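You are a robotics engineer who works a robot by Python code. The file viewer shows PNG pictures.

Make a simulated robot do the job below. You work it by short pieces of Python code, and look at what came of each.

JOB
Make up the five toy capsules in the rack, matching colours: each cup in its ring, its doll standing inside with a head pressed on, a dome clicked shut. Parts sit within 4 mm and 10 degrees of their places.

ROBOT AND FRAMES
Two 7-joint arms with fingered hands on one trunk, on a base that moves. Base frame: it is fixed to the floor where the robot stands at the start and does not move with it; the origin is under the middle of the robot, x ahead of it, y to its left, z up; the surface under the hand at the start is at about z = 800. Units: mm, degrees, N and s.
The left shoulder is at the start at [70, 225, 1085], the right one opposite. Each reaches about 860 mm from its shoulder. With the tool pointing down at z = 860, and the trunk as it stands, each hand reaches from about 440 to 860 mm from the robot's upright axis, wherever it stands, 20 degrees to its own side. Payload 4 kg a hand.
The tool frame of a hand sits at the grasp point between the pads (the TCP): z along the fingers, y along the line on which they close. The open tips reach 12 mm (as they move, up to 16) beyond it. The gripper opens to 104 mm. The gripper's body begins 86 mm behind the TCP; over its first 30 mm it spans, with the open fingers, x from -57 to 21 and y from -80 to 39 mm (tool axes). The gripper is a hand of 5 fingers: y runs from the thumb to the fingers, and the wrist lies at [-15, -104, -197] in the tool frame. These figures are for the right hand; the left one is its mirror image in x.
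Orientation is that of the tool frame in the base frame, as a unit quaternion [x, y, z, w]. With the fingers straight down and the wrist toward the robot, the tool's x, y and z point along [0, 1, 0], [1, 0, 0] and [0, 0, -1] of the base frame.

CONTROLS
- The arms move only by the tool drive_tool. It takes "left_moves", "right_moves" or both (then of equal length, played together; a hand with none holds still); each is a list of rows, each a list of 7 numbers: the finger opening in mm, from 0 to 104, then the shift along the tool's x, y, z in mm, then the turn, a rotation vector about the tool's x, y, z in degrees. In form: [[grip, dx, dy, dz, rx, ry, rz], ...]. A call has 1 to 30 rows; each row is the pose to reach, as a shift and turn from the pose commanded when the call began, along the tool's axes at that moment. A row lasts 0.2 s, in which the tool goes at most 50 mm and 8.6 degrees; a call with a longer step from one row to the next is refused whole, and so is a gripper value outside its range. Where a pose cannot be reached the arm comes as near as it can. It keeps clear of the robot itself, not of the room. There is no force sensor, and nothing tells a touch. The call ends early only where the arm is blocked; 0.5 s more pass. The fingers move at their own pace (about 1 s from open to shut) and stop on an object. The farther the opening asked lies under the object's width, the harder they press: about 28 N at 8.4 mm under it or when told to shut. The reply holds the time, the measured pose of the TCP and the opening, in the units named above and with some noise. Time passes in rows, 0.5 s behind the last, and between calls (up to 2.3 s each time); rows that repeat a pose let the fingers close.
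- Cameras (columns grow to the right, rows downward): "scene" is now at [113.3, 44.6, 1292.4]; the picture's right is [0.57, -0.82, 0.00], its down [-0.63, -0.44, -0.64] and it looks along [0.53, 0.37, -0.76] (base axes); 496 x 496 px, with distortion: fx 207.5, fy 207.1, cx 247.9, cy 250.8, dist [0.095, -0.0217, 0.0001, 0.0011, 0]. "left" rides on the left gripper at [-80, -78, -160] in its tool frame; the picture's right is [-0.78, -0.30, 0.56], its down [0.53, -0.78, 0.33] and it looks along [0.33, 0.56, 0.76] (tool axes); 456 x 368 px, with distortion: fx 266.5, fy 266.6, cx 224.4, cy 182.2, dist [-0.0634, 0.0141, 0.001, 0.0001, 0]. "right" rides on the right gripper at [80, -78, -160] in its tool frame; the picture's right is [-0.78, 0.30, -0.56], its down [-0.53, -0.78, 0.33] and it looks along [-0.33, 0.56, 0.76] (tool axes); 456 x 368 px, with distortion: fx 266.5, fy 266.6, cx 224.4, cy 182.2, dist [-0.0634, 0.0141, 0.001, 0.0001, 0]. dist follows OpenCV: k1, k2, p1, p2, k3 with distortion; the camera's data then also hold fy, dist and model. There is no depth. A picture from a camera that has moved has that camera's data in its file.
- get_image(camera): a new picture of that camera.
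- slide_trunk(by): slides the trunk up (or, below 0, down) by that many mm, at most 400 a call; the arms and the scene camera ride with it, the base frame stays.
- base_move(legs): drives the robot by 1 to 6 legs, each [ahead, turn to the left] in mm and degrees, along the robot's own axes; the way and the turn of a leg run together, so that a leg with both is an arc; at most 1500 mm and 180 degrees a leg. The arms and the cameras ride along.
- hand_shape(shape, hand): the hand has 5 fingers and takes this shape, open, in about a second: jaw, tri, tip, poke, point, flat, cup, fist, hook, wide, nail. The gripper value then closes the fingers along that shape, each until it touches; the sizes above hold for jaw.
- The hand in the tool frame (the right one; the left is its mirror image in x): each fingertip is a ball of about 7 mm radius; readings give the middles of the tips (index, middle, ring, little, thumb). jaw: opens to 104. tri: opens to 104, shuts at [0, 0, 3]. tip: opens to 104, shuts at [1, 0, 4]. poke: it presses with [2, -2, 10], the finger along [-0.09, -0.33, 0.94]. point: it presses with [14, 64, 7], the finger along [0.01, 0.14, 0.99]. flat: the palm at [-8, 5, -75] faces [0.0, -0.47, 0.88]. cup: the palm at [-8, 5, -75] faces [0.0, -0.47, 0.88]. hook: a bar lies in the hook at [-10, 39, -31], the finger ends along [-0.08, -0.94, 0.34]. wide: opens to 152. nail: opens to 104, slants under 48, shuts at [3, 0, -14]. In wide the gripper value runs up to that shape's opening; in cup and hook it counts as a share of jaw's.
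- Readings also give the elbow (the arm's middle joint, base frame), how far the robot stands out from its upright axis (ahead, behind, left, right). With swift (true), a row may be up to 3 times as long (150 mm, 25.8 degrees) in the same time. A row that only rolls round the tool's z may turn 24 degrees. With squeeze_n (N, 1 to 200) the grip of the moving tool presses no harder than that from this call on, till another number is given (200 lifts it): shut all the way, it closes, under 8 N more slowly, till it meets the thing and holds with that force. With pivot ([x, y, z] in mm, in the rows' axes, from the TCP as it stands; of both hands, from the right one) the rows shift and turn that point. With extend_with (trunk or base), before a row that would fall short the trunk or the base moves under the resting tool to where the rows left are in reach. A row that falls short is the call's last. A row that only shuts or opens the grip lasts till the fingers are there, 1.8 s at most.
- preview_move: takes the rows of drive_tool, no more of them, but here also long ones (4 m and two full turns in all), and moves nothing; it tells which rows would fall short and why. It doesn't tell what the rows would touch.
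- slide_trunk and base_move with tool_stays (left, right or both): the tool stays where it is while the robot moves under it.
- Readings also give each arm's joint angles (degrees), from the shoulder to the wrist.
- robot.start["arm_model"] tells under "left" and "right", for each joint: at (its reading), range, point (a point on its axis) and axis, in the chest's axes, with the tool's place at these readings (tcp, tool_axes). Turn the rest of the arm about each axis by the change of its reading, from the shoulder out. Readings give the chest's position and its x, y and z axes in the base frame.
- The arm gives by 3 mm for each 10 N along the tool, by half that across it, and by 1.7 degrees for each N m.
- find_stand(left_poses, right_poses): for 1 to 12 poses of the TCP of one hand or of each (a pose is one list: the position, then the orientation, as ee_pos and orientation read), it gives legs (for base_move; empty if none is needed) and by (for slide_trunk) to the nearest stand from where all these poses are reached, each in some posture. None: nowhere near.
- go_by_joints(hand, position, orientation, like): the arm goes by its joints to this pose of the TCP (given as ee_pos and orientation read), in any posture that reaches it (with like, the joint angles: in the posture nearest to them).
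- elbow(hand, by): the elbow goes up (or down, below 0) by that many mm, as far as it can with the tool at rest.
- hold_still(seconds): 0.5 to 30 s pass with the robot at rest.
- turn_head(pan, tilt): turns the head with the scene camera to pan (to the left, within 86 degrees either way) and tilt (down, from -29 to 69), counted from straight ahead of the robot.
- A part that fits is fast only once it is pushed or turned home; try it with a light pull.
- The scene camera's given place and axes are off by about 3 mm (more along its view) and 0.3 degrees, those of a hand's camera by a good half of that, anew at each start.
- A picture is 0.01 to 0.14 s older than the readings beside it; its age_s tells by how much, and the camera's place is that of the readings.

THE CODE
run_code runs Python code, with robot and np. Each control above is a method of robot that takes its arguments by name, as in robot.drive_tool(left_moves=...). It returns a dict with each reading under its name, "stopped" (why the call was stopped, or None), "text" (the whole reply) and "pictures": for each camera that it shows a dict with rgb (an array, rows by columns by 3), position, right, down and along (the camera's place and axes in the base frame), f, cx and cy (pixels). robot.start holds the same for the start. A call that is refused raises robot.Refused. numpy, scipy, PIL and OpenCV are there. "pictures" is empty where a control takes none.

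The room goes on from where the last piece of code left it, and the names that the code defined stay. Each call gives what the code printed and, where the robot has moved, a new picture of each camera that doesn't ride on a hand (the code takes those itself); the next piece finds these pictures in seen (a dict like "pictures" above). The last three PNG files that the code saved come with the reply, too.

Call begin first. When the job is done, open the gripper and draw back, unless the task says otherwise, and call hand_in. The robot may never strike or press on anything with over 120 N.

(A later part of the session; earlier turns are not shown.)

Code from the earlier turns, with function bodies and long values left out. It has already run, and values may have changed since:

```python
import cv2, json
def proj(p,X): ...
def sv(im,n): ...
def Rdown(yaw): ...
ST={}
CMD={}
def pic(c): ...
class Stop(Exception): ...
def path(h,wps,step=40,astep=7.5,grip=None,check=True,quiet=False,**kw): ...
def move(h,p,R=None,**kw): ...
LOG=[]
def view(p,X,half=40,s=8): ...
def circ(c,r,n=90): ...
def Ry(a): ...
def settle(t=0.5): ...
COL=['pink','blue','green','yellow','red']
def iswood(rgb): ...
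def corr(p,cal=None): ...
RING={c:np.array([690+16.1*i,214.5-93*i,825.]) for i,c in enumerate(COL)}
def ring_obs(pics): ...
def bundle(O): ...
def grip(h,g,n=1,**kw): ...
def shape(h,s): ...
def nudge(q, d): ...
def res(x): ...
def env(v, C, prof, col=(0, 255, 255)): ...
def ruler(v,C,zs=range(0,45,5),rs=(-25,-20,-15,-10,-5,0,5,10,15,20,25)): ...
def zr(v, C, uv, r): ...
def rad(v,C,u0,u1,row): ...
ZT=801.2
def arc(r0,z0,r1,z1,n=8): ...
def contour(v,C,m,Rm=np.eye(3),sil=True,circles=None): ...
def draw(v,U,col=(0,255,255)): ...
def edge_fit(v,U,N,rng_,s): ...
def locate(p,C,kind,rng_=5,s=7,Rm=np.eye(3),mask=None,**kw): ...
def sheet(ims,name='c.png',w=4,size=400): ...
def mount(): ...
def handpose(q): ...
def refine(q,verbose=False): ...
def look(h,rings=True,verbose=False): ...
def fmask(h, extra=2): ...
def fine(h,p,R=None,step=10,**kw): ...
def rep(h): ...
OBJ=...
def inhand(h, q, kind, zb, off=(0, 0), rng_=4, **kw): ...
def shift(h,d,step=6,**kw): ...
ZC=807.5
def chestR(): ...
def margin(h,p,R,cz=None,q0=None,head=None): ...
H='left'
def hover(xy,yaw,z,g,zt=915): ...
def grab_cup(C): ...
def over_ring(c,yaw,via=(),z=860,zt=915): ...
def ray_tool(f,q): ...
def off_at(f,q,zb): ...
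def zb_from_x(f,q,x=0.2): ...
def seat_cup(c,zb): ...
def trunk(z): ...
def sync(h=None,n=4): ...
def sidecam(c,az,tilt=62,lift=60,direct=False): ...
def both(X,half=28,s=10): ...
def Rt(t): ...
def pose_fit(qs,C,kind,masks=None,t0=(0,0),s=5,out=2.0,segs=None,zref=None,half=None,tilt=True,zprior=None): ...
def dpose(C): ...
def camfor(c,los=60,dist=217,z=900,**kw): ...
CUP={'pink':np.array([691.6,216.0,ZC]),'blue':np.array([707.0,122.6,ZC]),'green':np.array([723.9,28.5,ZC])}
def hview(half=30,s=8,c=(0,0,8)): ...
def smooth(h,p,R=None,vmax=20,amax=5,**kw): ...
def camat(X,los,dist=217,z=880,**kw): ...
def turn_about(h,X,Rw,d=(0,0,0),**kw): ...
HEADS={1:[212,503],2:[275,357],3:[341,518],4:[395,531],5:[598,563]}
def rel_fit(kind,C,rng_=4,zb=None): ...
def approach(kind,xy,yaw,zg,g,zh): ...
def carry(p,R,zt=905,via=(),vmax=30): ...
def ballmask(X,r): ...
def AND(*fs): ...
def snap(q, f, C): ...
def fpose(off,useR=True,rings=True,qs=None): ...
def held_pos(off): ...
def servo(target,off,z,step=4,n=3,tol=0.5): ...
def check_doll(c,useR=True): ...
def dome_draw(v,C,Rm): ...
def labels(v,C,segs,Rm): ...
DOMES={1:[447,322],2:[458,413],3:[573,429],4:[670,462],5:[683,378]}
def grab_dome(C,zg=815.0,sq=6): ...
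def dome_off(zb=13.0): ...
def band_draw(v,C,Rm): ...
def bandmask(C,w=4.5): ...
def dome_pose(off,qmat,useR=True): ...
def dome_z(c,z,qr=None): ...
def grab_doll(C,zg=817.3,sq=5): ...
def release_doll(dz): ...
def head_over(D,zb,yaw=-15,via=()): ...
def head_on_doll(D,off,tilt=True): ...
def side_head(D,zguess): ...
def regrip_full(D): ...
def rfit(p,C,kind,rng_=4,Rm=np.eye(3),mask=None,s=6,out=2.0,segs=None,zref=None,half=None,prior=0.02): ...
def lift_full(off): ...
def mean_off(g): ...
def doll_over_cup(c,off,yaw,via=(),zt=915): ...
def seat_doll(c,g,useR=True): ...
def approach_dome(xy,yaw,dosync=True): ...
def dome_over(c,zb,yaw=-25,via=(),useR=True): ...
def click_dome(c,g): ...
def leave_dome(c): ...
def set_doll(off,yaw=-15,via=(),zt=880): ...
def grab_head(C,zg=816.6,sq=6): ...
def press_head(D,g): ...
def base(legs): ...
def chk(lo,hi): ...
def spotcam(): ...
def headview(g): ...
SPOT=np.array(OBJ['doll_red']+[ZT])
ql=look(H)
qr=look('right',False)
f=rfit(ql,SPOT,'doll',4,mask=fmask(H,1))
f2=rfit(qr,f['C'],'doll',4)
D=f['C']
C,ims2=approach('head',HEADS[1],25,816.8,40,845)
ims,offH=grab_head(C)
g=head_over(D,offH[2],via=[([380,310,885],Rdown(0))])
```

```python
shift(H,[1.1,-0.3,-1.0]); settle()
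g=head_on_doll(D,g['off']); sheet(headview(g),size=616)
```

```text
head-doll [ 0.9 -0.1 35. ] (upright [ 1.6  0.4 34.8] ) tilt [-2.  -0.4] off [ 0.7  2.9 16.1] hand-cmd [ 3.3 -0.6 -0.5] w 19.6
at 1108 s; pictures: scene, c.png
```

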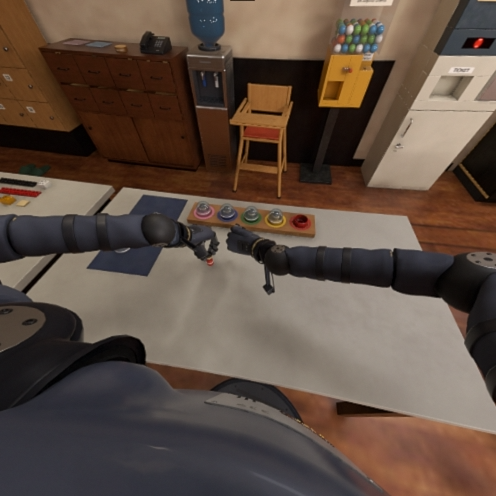

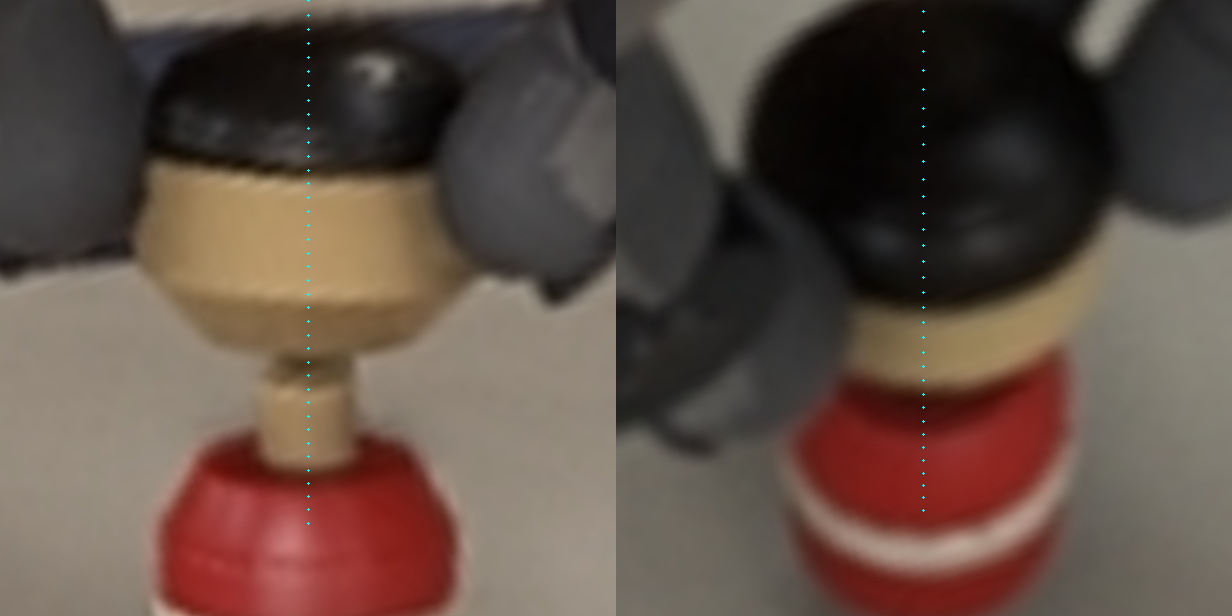

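```python
ims,zc,zh=press_head(D,g)
sheet(ims,w=3)
```

```text
cmd 30.0 head [ 0.8 -0.3 31.6] give 1.5 w 17.5
cmd 27.5 head [ 1.7 -0.6 30.3] give 1.3 w 17.5
cmd 25.0 head [ 2.  -0.7 29.1] give 0.9 w 17.0
cmd 22.5 head [ 2.4 -0.8 28.1] give 2.8 w 17.0
   (fit of head in right at its bound)
cmd 20.5 head [ 2.9 -1.  25.4] give 1.7 w 16.6
   (fit of head in right at its bound)
cmd 18.5 head [ 2.9 -1.  25.2] give 3.5 w 16.6
at 1116 s; pictures: scene, c.png
```

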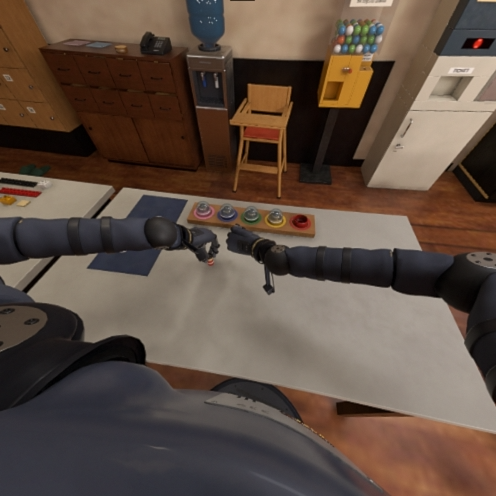

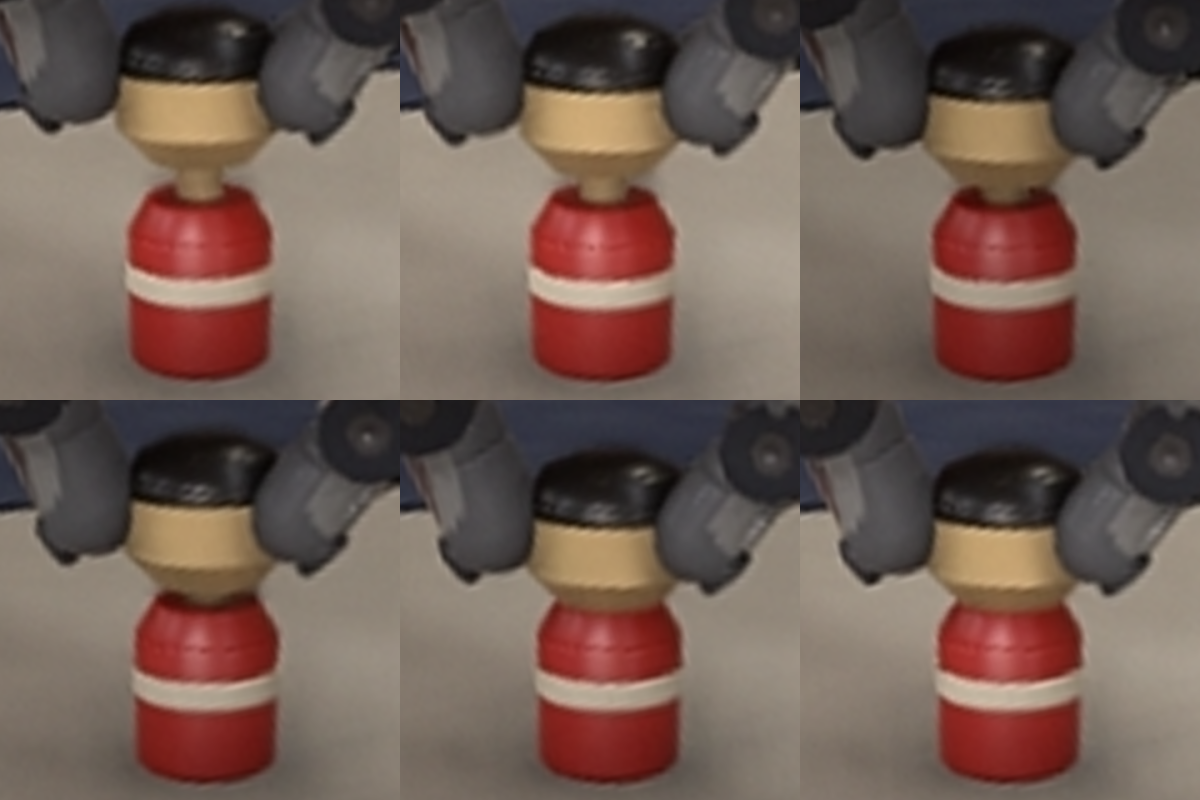

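```python
shift(H,[0,0,-1],step=1); settle(); shift(H,[0,0,1],step=1)
off,ims,qr=regrip_full(D)
g=lift_full(off); offD=mean_off(g); ims+=g['ims']
smooth(H,CMD[H][0]+[-5,40,50],vmax=15); chk(15,26); sync(); chk(15,26)
path('right',[(CMD['right'][0]+[0,-60,70],None)],quiet=True)
camfor('red',los=58)
g=doll_over_cup('red',offD,-28,zt=915,via=[([620,-60,915],Rdown(-25))])
print(ST['left_joint angles'])
sheet(ims[1::2]+g['ims'])
```

```text
doll [484.1  96.5 801.2] [482.6  95.4 801.2] off [ 2.   1.5 40.2]
left at [481.1  95.1 841.7] err [ 1.5 -0.9 -0.8] w 19.3 tips [[-8.7, 16.4, 4.2], [8.8, 16.0, 4.4], [0.2, -18.2, 3.6]]
doll (upright fit) [482.7  95.3 806.9] | free [482.3  95.3 806.1] tilt [-0.9  2.2] off [ 0.4  0.3 42.4] hand-cmd [ 2.3 -1.1  1. ] w 17.6
sync left [ 1.8 -0.4  0.2] [0.08, -0.06, 0.24] sd [0.5 0.4 0.9]
right tcp [ 818.7 -261.   894.4] [  80.   20. -108.   54.   10.    8.   10.] elbow [406.3, -511.5, 1119.7]
   (fit of full in right at its bound)
doll (upright fit) [ 759.3 -159.   845.7] | free [ 758.1 -159.3  846.1] tilt [-0.9  2.3] off [-0.   0.8 40.9] hand-cmd [ 1.5 -0.2 -1. ] w 18.4
cup [ 756.5 -158.8  807.5] [array([ 756.5, -159. ,  807.5]), array([ 756.6, -159.3,  807.5])] [88, 69]
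[73.8, 11.3, -74.1, 51.7, 61.1, -53.7, 13.9]
at 1146 s; pictures: scene, c.png
```

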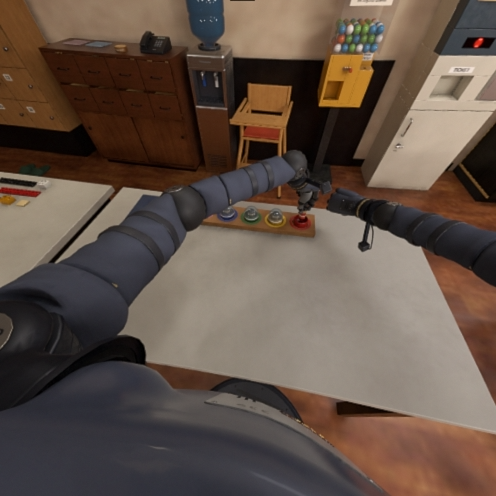

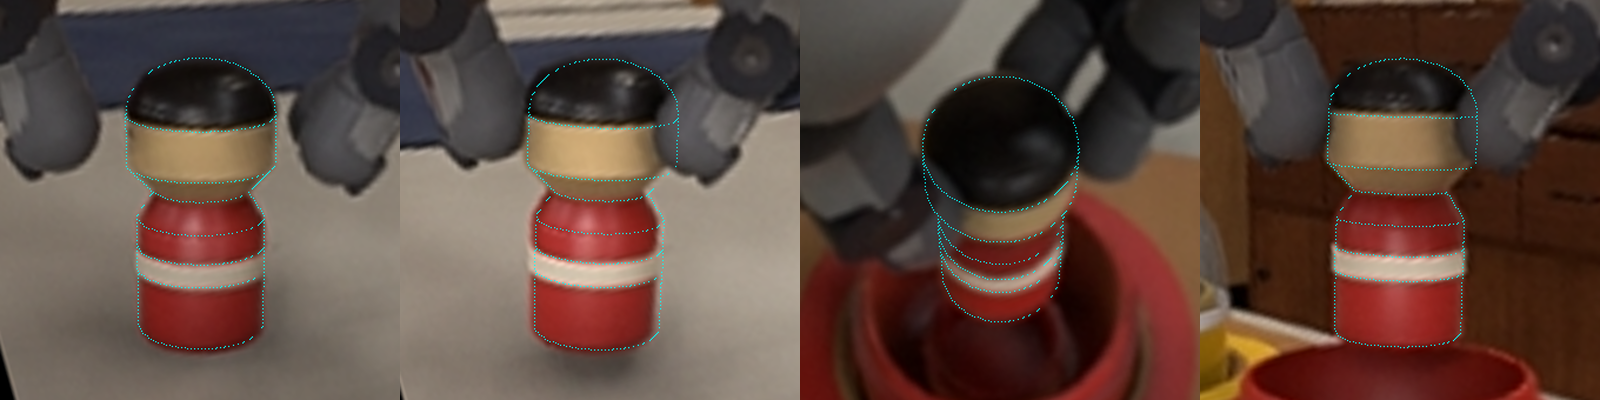

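```python
CUP['red']=np.array([756.5,-159.1,ZC])
ims=seat_doll('red',g)
fine(H,CMD[H][0]+[0,0,35],step=20)
move(H,[580,50,930],Rdown(-10),quiet=True)
C,ims2=approach_dome(DOMES[2],15)
sheet(ims[:3]+ims2,w=5,size=330)
```

```text
held at [ 756.2 -158.7  824.6] vs [-0.3  0.4] 76
818 held [ 756.8 -160.4  819.2] w 17.6
814 held [ 757.  -160.   814.8] w 17.6
811.5 held [ 757.2 -159.9  813.3] w 17.6
head base [ 757.3 -159.5  837.9] rel cup [ 0.8 -0.4 30.4] cup [array([ 756.5, -159.3,  807.5]), array([ 756.2, -159.8,  807.5])]
hover [458.9 412.  868.2] w 73.5 q [ 55 100 -82  98  75 -28  26] chest 1180.6
sync left [ 1.  -0.5  0.2] [0.05, -0.07, -0.03] sd [0.7 0.4 0.6]
dome [452.7 414.6 802.2] score 0.60
dome [451.3 414.4 802.2]
at 1169 s; pictures: scene, c.png
```

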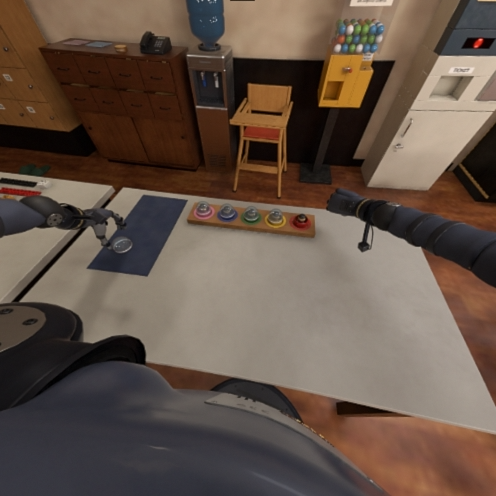

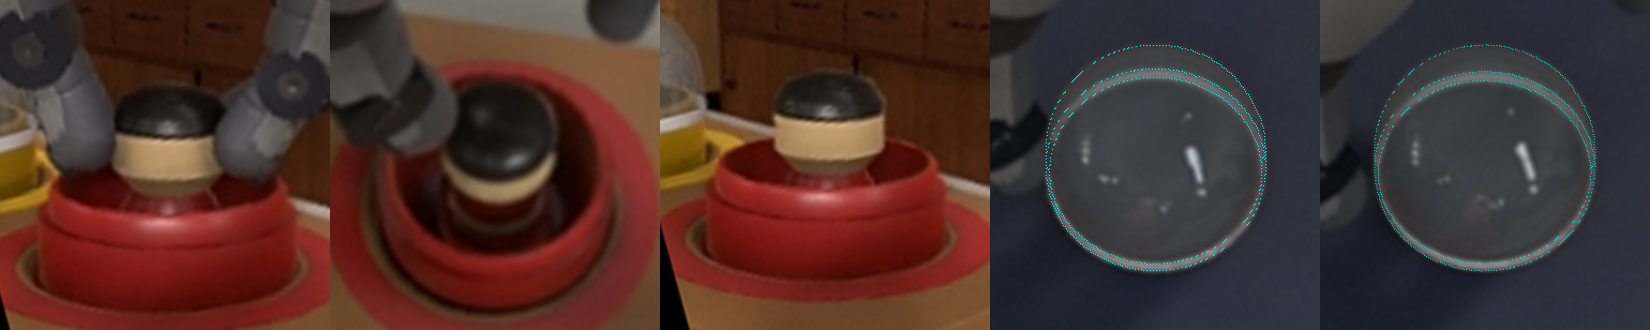

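```python
CUP['red']=np.array([756.4,-159.5,ZC])
ims,offM=grab_dome(C,zg=814.7)
g=dome_over('red',12.6,yaw=-28,via=[([600,0,905],Rdown(-15))])
sheet(ims[2:]+g['ims'],size=540)
```

```text
before [-1.7  2.  13.2]
left at [450.9 414.9 814.9] err [-0.8  0.4  0.2] w 50.3 tips [[-8.2, 31.0, 4.1], [9.6, 31.2, 3.7], [-0.2, -34.8, 2.2]]
left at [451.2 415.2 819.4] err [-0.5  0.7 -0.3] w 49.5 tips [[-7.8, 31.9, 4.5], [9.6, 31.2, 3.7], [-0.8, -34.7, 2.2]]
dome off [-1.5  0.4 12.6] zb by x 16.327925330810587
dome by hand [ 755.5 -158.3  866.5] tri [ 755.4 -158.1  866.3] fit [ 755.6 -158.1  866.1] tilt [-0.3  0.1] off [-1.3  0.4 13. ] hand-cmd [-0.9  1.2 -1.5] w 49.4
at 1190 s; pictures: scene, c.png
```

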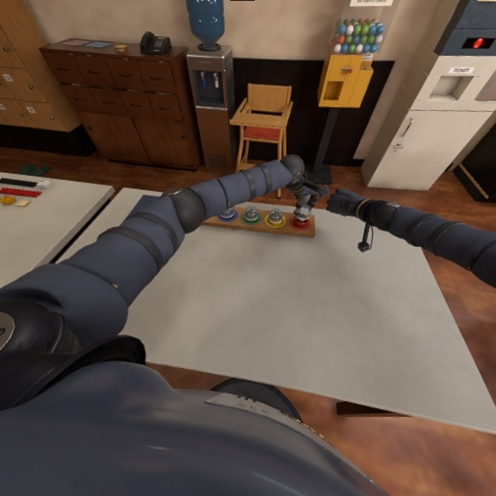

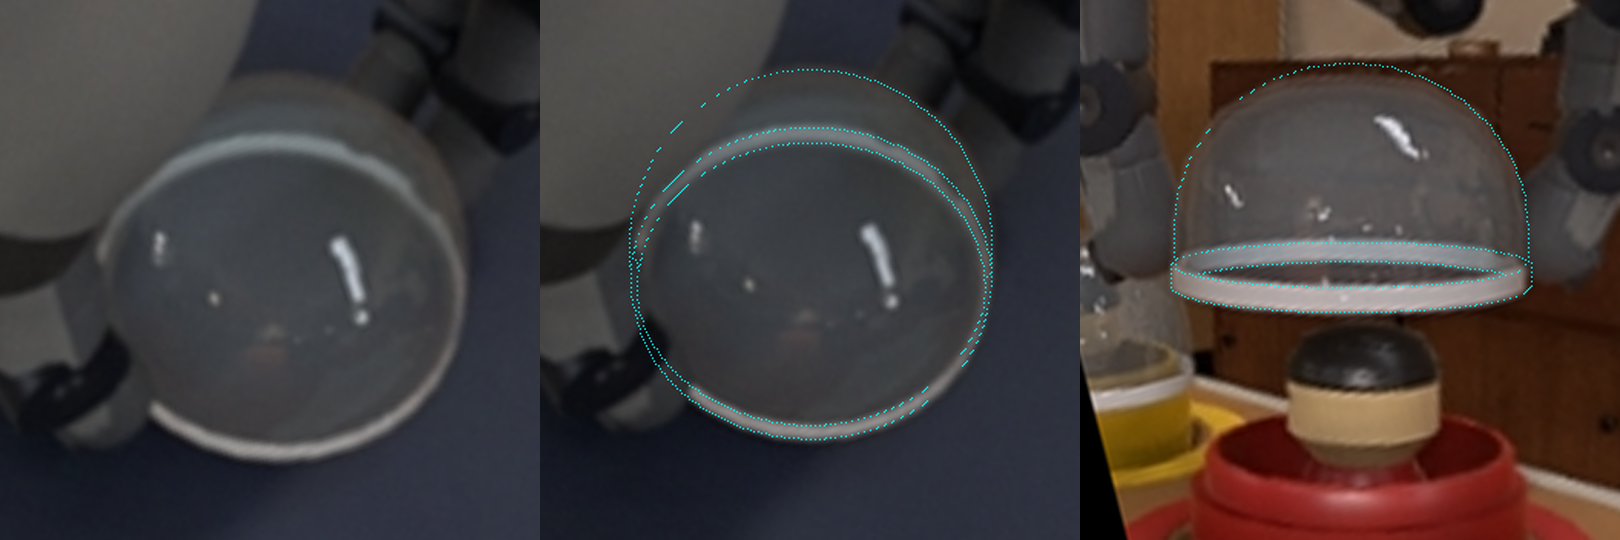

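```python
qmat=[p for p in LOG if p['cam']=='left'][-2]
shift(H,[0.8,-1.4,-22],step=5); settle()
g2=dome_pose(g['off'],qmat); print([q['nring'] for q in g2['qs']])
if np.linalg.norm((g2['C']-CUP['red'])[:2])>2: sheet(g2['ims']); raise Stop('check')
ims=click_dome('red',g); sheet(ims,size=540)
```

```text
dome by hand [ 755.7 -159.5  844.4] tri [ 755.2 -159.6  845. ] fit [ 755.1 -159.5  845.4] tilt [0.4 0. ] off [-1.6 -0.1 12. ] hand-cmd [-1.7  1.2 -1.2] w 49.4
[27, 49]
held at [ 756.  -159.7  842.4] vs [-0.4 -0.2] 29
838 by hand [ 756.7 -159.7  838.1] seen [ 756.6 -159.6  837.4] w 49.7
835 by hand [ 757.4 -159.7  834.4] seen [ 757.3 -160.   834.2] w 49.7
832.5 by hand [ 757.1 -159.9  832.4] seen [ 756.6 -159.6  833.3] w 50.0
829 by hand [ 757.9 -159.3  831.4] seen [ 756.6 -159.6  833.6] w 47.6
825.5 by hand [ 758.  -159.6  831. ] seen [ 756.6 -159.6  833.5] w 48.1
pull [ 755.8 -159.1  837.1]
back [ 756.4 -159.5  833.6]
at 1204 s; pictures: scene, c.png
```

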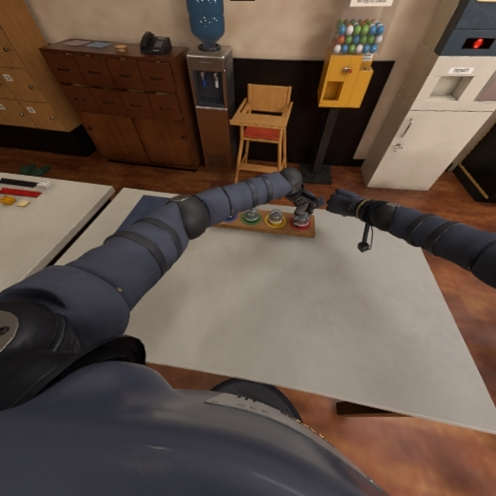

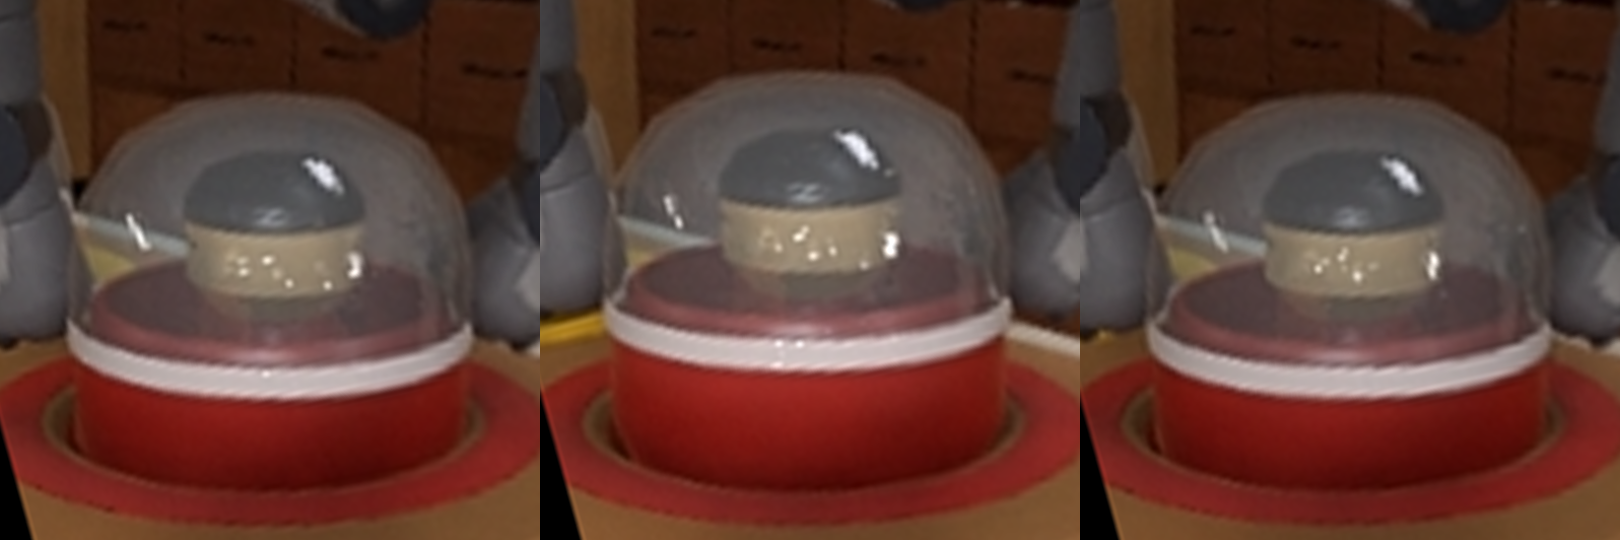

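```python
im=leave_dome('red')
fine(H,CMD[H][0]+[0,0,40],step=20)
move(H,[540,60,970],Rdown(-15),quiet=True,grip=100); settle(); QL=look(H,verbose=True)
move(H,[480,330,1020],Rdown(0),quiet=True)
path('right',[(CMD['right'][0]+[-60,0,80],None)],quiet=True)
QA=[]
for c_,az in (([520,-130,925],0),([500,20,925],5),([480,100,925],25)):
    sidecam(c_,az,tilt=50,lift=40); QA.append(look('right',verbose=True))
ims=[];ims2=[]
for c,i in zip(COL,(2,1,1,0,0)):
    X=np.r_[RING[c][:2],833.6]; q=QA[i]
    g=pose_fit([q,QL],X,'dome',[bandmask(X),AND(bandmask(X))],s=4,out=2)
    print(c,'dome vs ring',g['C']-X,'tilt',g['t']); ims.append(view(q,X+[0,0,6],45,5)['rgb']); ims2.append(g['ims'][0])
sheet(ims+ims2,w=5,size=340); sv(np.hstack([q['rgb'] for q in QA]),'a.png')
```

```text
dome [ 756.2 -159.4  833.6] ring [ 755.6 -158.7  821.4]
   ring fix [0.36, -0.19, 0.35, -0.06, 0.07, -0.03] 184 rms 0.23
right tcp [ 707.7 -161.7  884.7] [  86.    7. -112.   79.   22.  -55.   34.] elbow [421.6, -434.2, 1144.6]
   ring fix [-0.28, 0.71, 0.67, -0.08, 0.13, 0.11] 202 rms 0.26
right tcp [690.9   7.6 885. ] [ 72. -17. -94.  51.  16. -54.  15.] elbow [389.7, -295.1, 1076.0]
   ring fix [-0.97, 1.27, -0.16, -0.04, 0.04, -0.06] 307 rms 0.33
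Traceback (most recent call last):
  File "code129", line 9, in <module>
    sidecam(c_,az,tilt=50,lift=40); QA.append(look('right',verbose=True))
    ~~~~~~~^^^^^^^^^^^^^^^^^^^^^^^
  File "code36", line 10, in sidecam
    path('right',wps,step=35,astep=7,quiet=True); settle()
    ~~~~^^^^^^^^^^^^^^^^^^^^^^^^^^^^^^^^^^^^^^^^
  File "code9", line 27, in path
    if not okprev(pr): raise Stop('preview: '+pr['text'])
                       ^^^^^^^^^^^^^^^^^^^^^^^^^^^^^^^^^^
Stop: preview: right hand would fall short: row 4, 5, 6, 7, 8, 9, 10 (row 4: the arm would meet the robot's body; short by 13.0 mm and 2.0 degrees; no clear posture reaches the last pose from here; with extend_with the robot looks for a place from which the rows are in reach)
right fingertips at the last pose, as now bent (base frame): [[615.0, 152.0, 916.0], [625.0, 149.0, 928.0], [630.0, 145.0, 943.0], [635.0, 144.0, 955.0], [639.0, 172.0, 881.0]]
at 1222 s; pictures: scene
```

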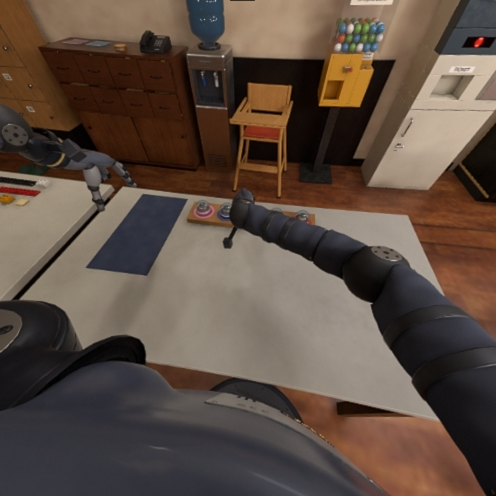

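```python
fine('right',CMD['right'][0]+[-20,-10,40],step=15)
sidecam([440,-70,960],18,tilt=48,lift=20); QB=look('right',verbose=True)
sidecam([470,-170,960],5,tilt=48,lift=20); QC=look('right',verbose=True)
path('right',[([560,-330,1040],Rdown(30)@Ry(-20))],quiet=True)
move(H,[560,190,960],Rdown(-15),quiet=True); settle(); QL1=look(H,verbose=True)
move(H,[600,10,960],Rdown(-25),quiet=True); settle(); QL2=look(H,verbose=True)
ims=[];ims2=[]
for c,q,ql in zip(COL,(QB,QB,QB,QC,QC),(QL1,QL1,QL1,QL2,QL2)):
    X=np.r_[RING[c][:2],833.6]
    def nearmask(X):
        def f(v,U):
            e=circ([0,0,0],1,180); d=(v['position']-X)*[1,1,0]; k=e@d/np.linalg.norm(d)>-0.05
            uv=proj(v,X+[0,0,1.7]+28.9*e[k]); return np.min(np.linalg.norm(U[:,None]-uv[None],axis=2),1)<4*v['f']/np.linalg.norm(X-v['position'])
        return f
    g=pose_fit([q,ql],X,'dome',[nearmask(X)]*2,s=4,out=2)
    print(c,'dome vs ring',g['C']-X,'tilt',g['t']); ims.append(view(q,X+[0,0,6],45,5)['rgb']); ims2.append(g['ims'][0])
sheet(ims+ims2,w=5,size=340); sv(cv2.resize(np.hstack([QB['rgb'],QL2['rgb']]),None,fx=1.8,fy=1.8,interpolation=cv2.INTER_CUBIC),'a.png')
```

```text
right tcp [625.8 -43.7 912.7] [ 74.   3. -92.  87.  20. -58.  10.] elbow [411.3, -407.7, 1081.0]
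   ring fix [-0.34, 0.29, 0.46, 0.03, 0.07, 0.03] 310 rms 0.28
right tcp [ 660.7 -187.7  914. ] [ 74.  20. -90.  97.  19. -62.  15.] elbow [396.5, -510.2, 1084.4]
   ring fix [0.24, 0.64, 0.71, 0.09, 0.06, 0.12] 181 rms 0.24
   ring fix [0.13, 0.14, 0.37, 0.02, 0.09, 0.02] 302 rms 0.18
   ring fix [1.96, 0.15, 0.41, -0.09, 0.1, 0.01] 236 rms 0.21
pink dome vs ring [-1.2  0.2  1.2] tilt [ 1.3 -0.9]
blue dome vs ring [-0.3  0.1  0.9] tilt [ 0.6 -1.6]
green dome vs ring [ 0.1 -0.6  0.8] tilt [ 0.  -1.1]
yellow dome vs ring [-0.4  0.1  0.8] tilt [-0.2 -0.6]
red dome vs ring [ 1.  -1.4  0.6] tilt [-0.3 -1.1]
at 1235 s; pictures: scene, c.png, a.png
```

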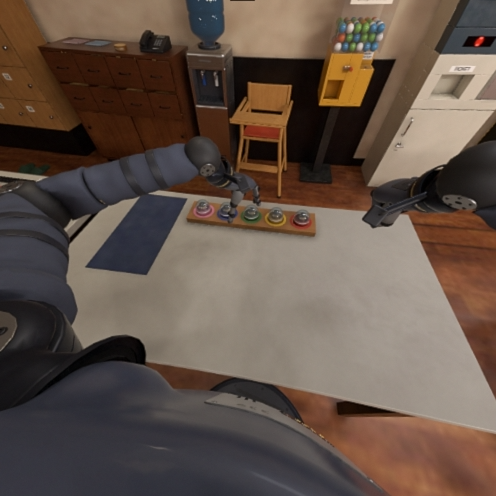

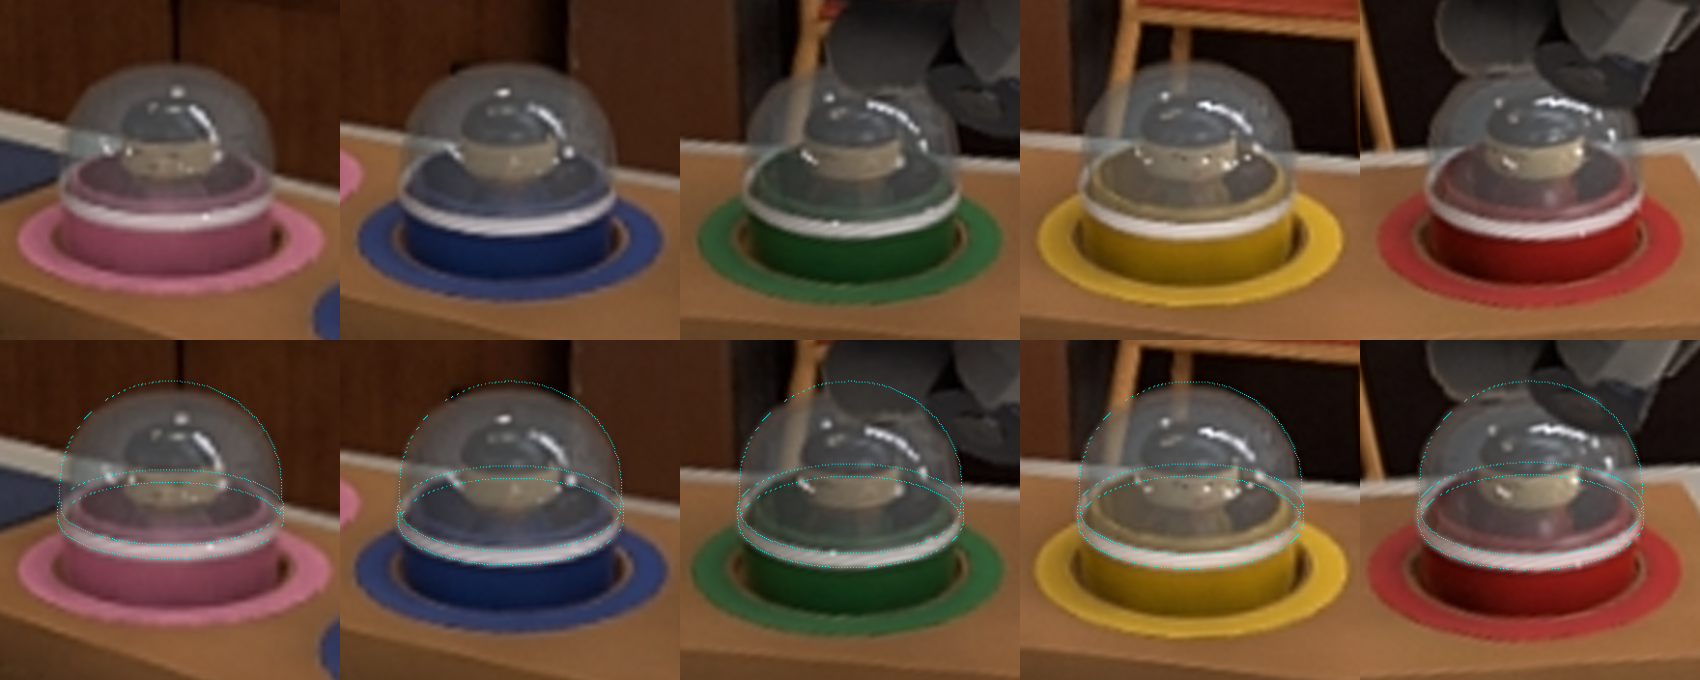

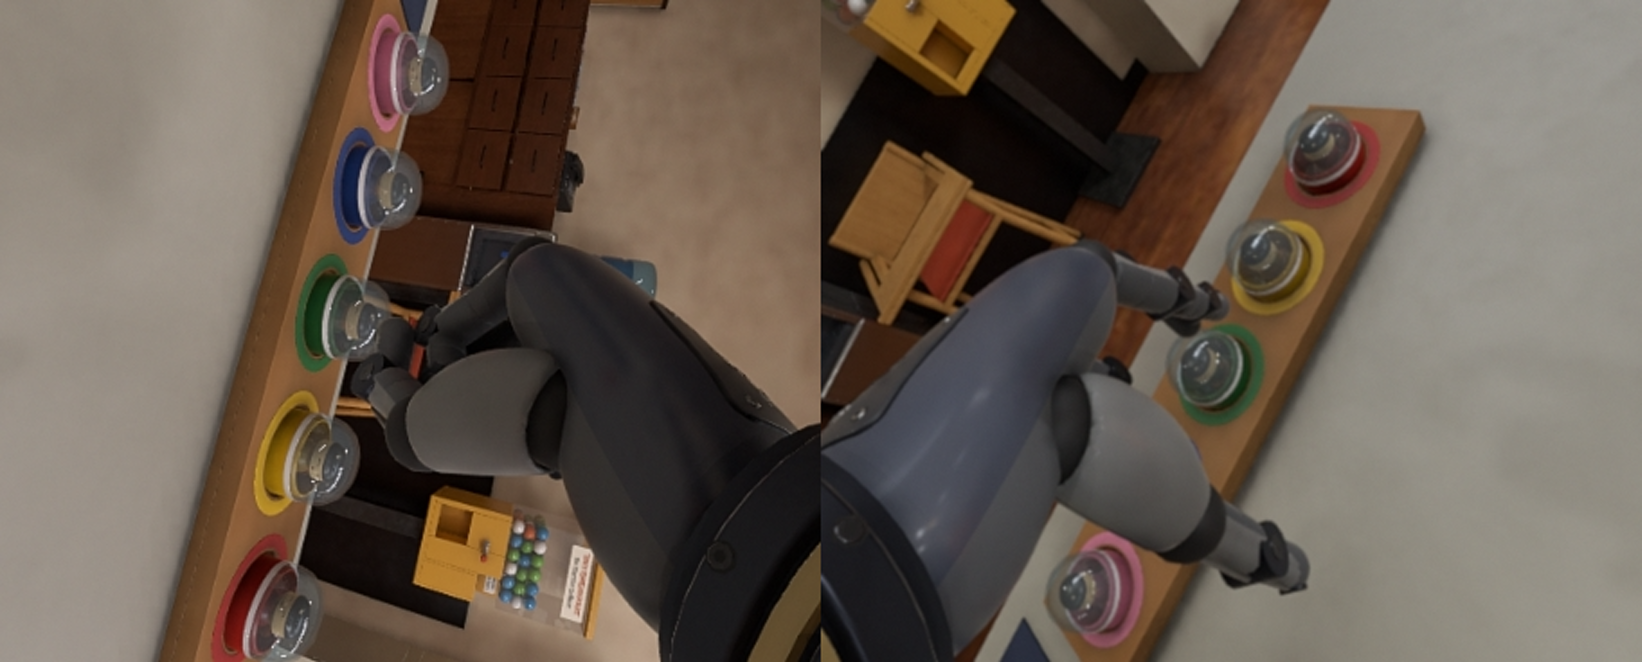

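```python
move(H,[500,260,1060],Rdown(0),quiet=True)
move('right',[520,-430,1070],Rdown(10),quiet=True)
shape('left','jaw'); shape('right','jaw'); settle(3)
print(ST['left_ee_pos'],ST['left_width'],ST['right_ee_pos'],ST['right_width'])
sc=pic('scene'); sv(view(sc,[720,30,830],300,2)['rgb'],'a.png')
```

```text
[497.7, 260.2, 1058.1] 97.6 [520.1, -429.1, 1070.2] 102.5
at 1243 s; pictures: scene, a.png
```

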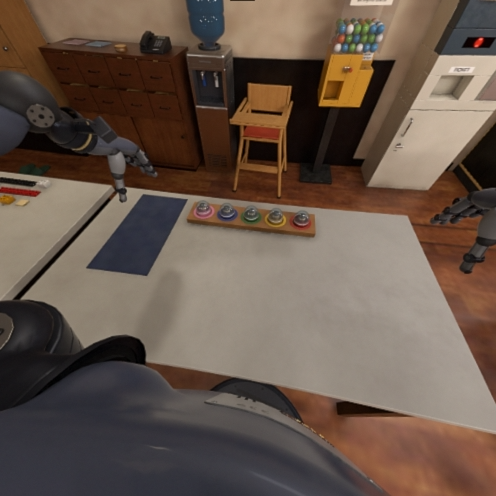

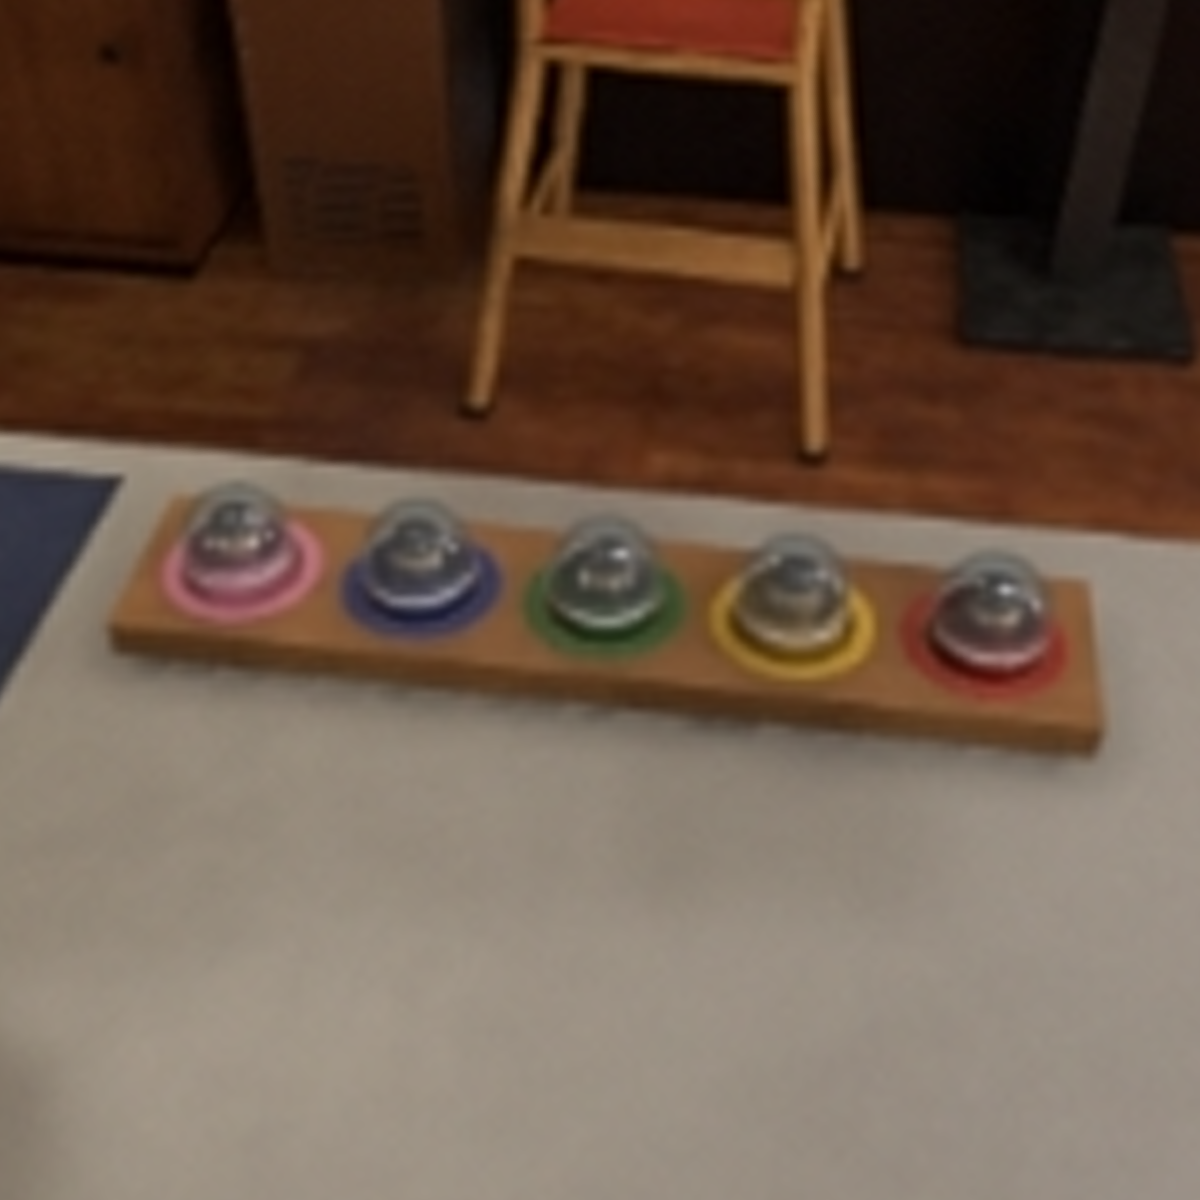

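Request:
hand_in()

```text
Handed in.
```

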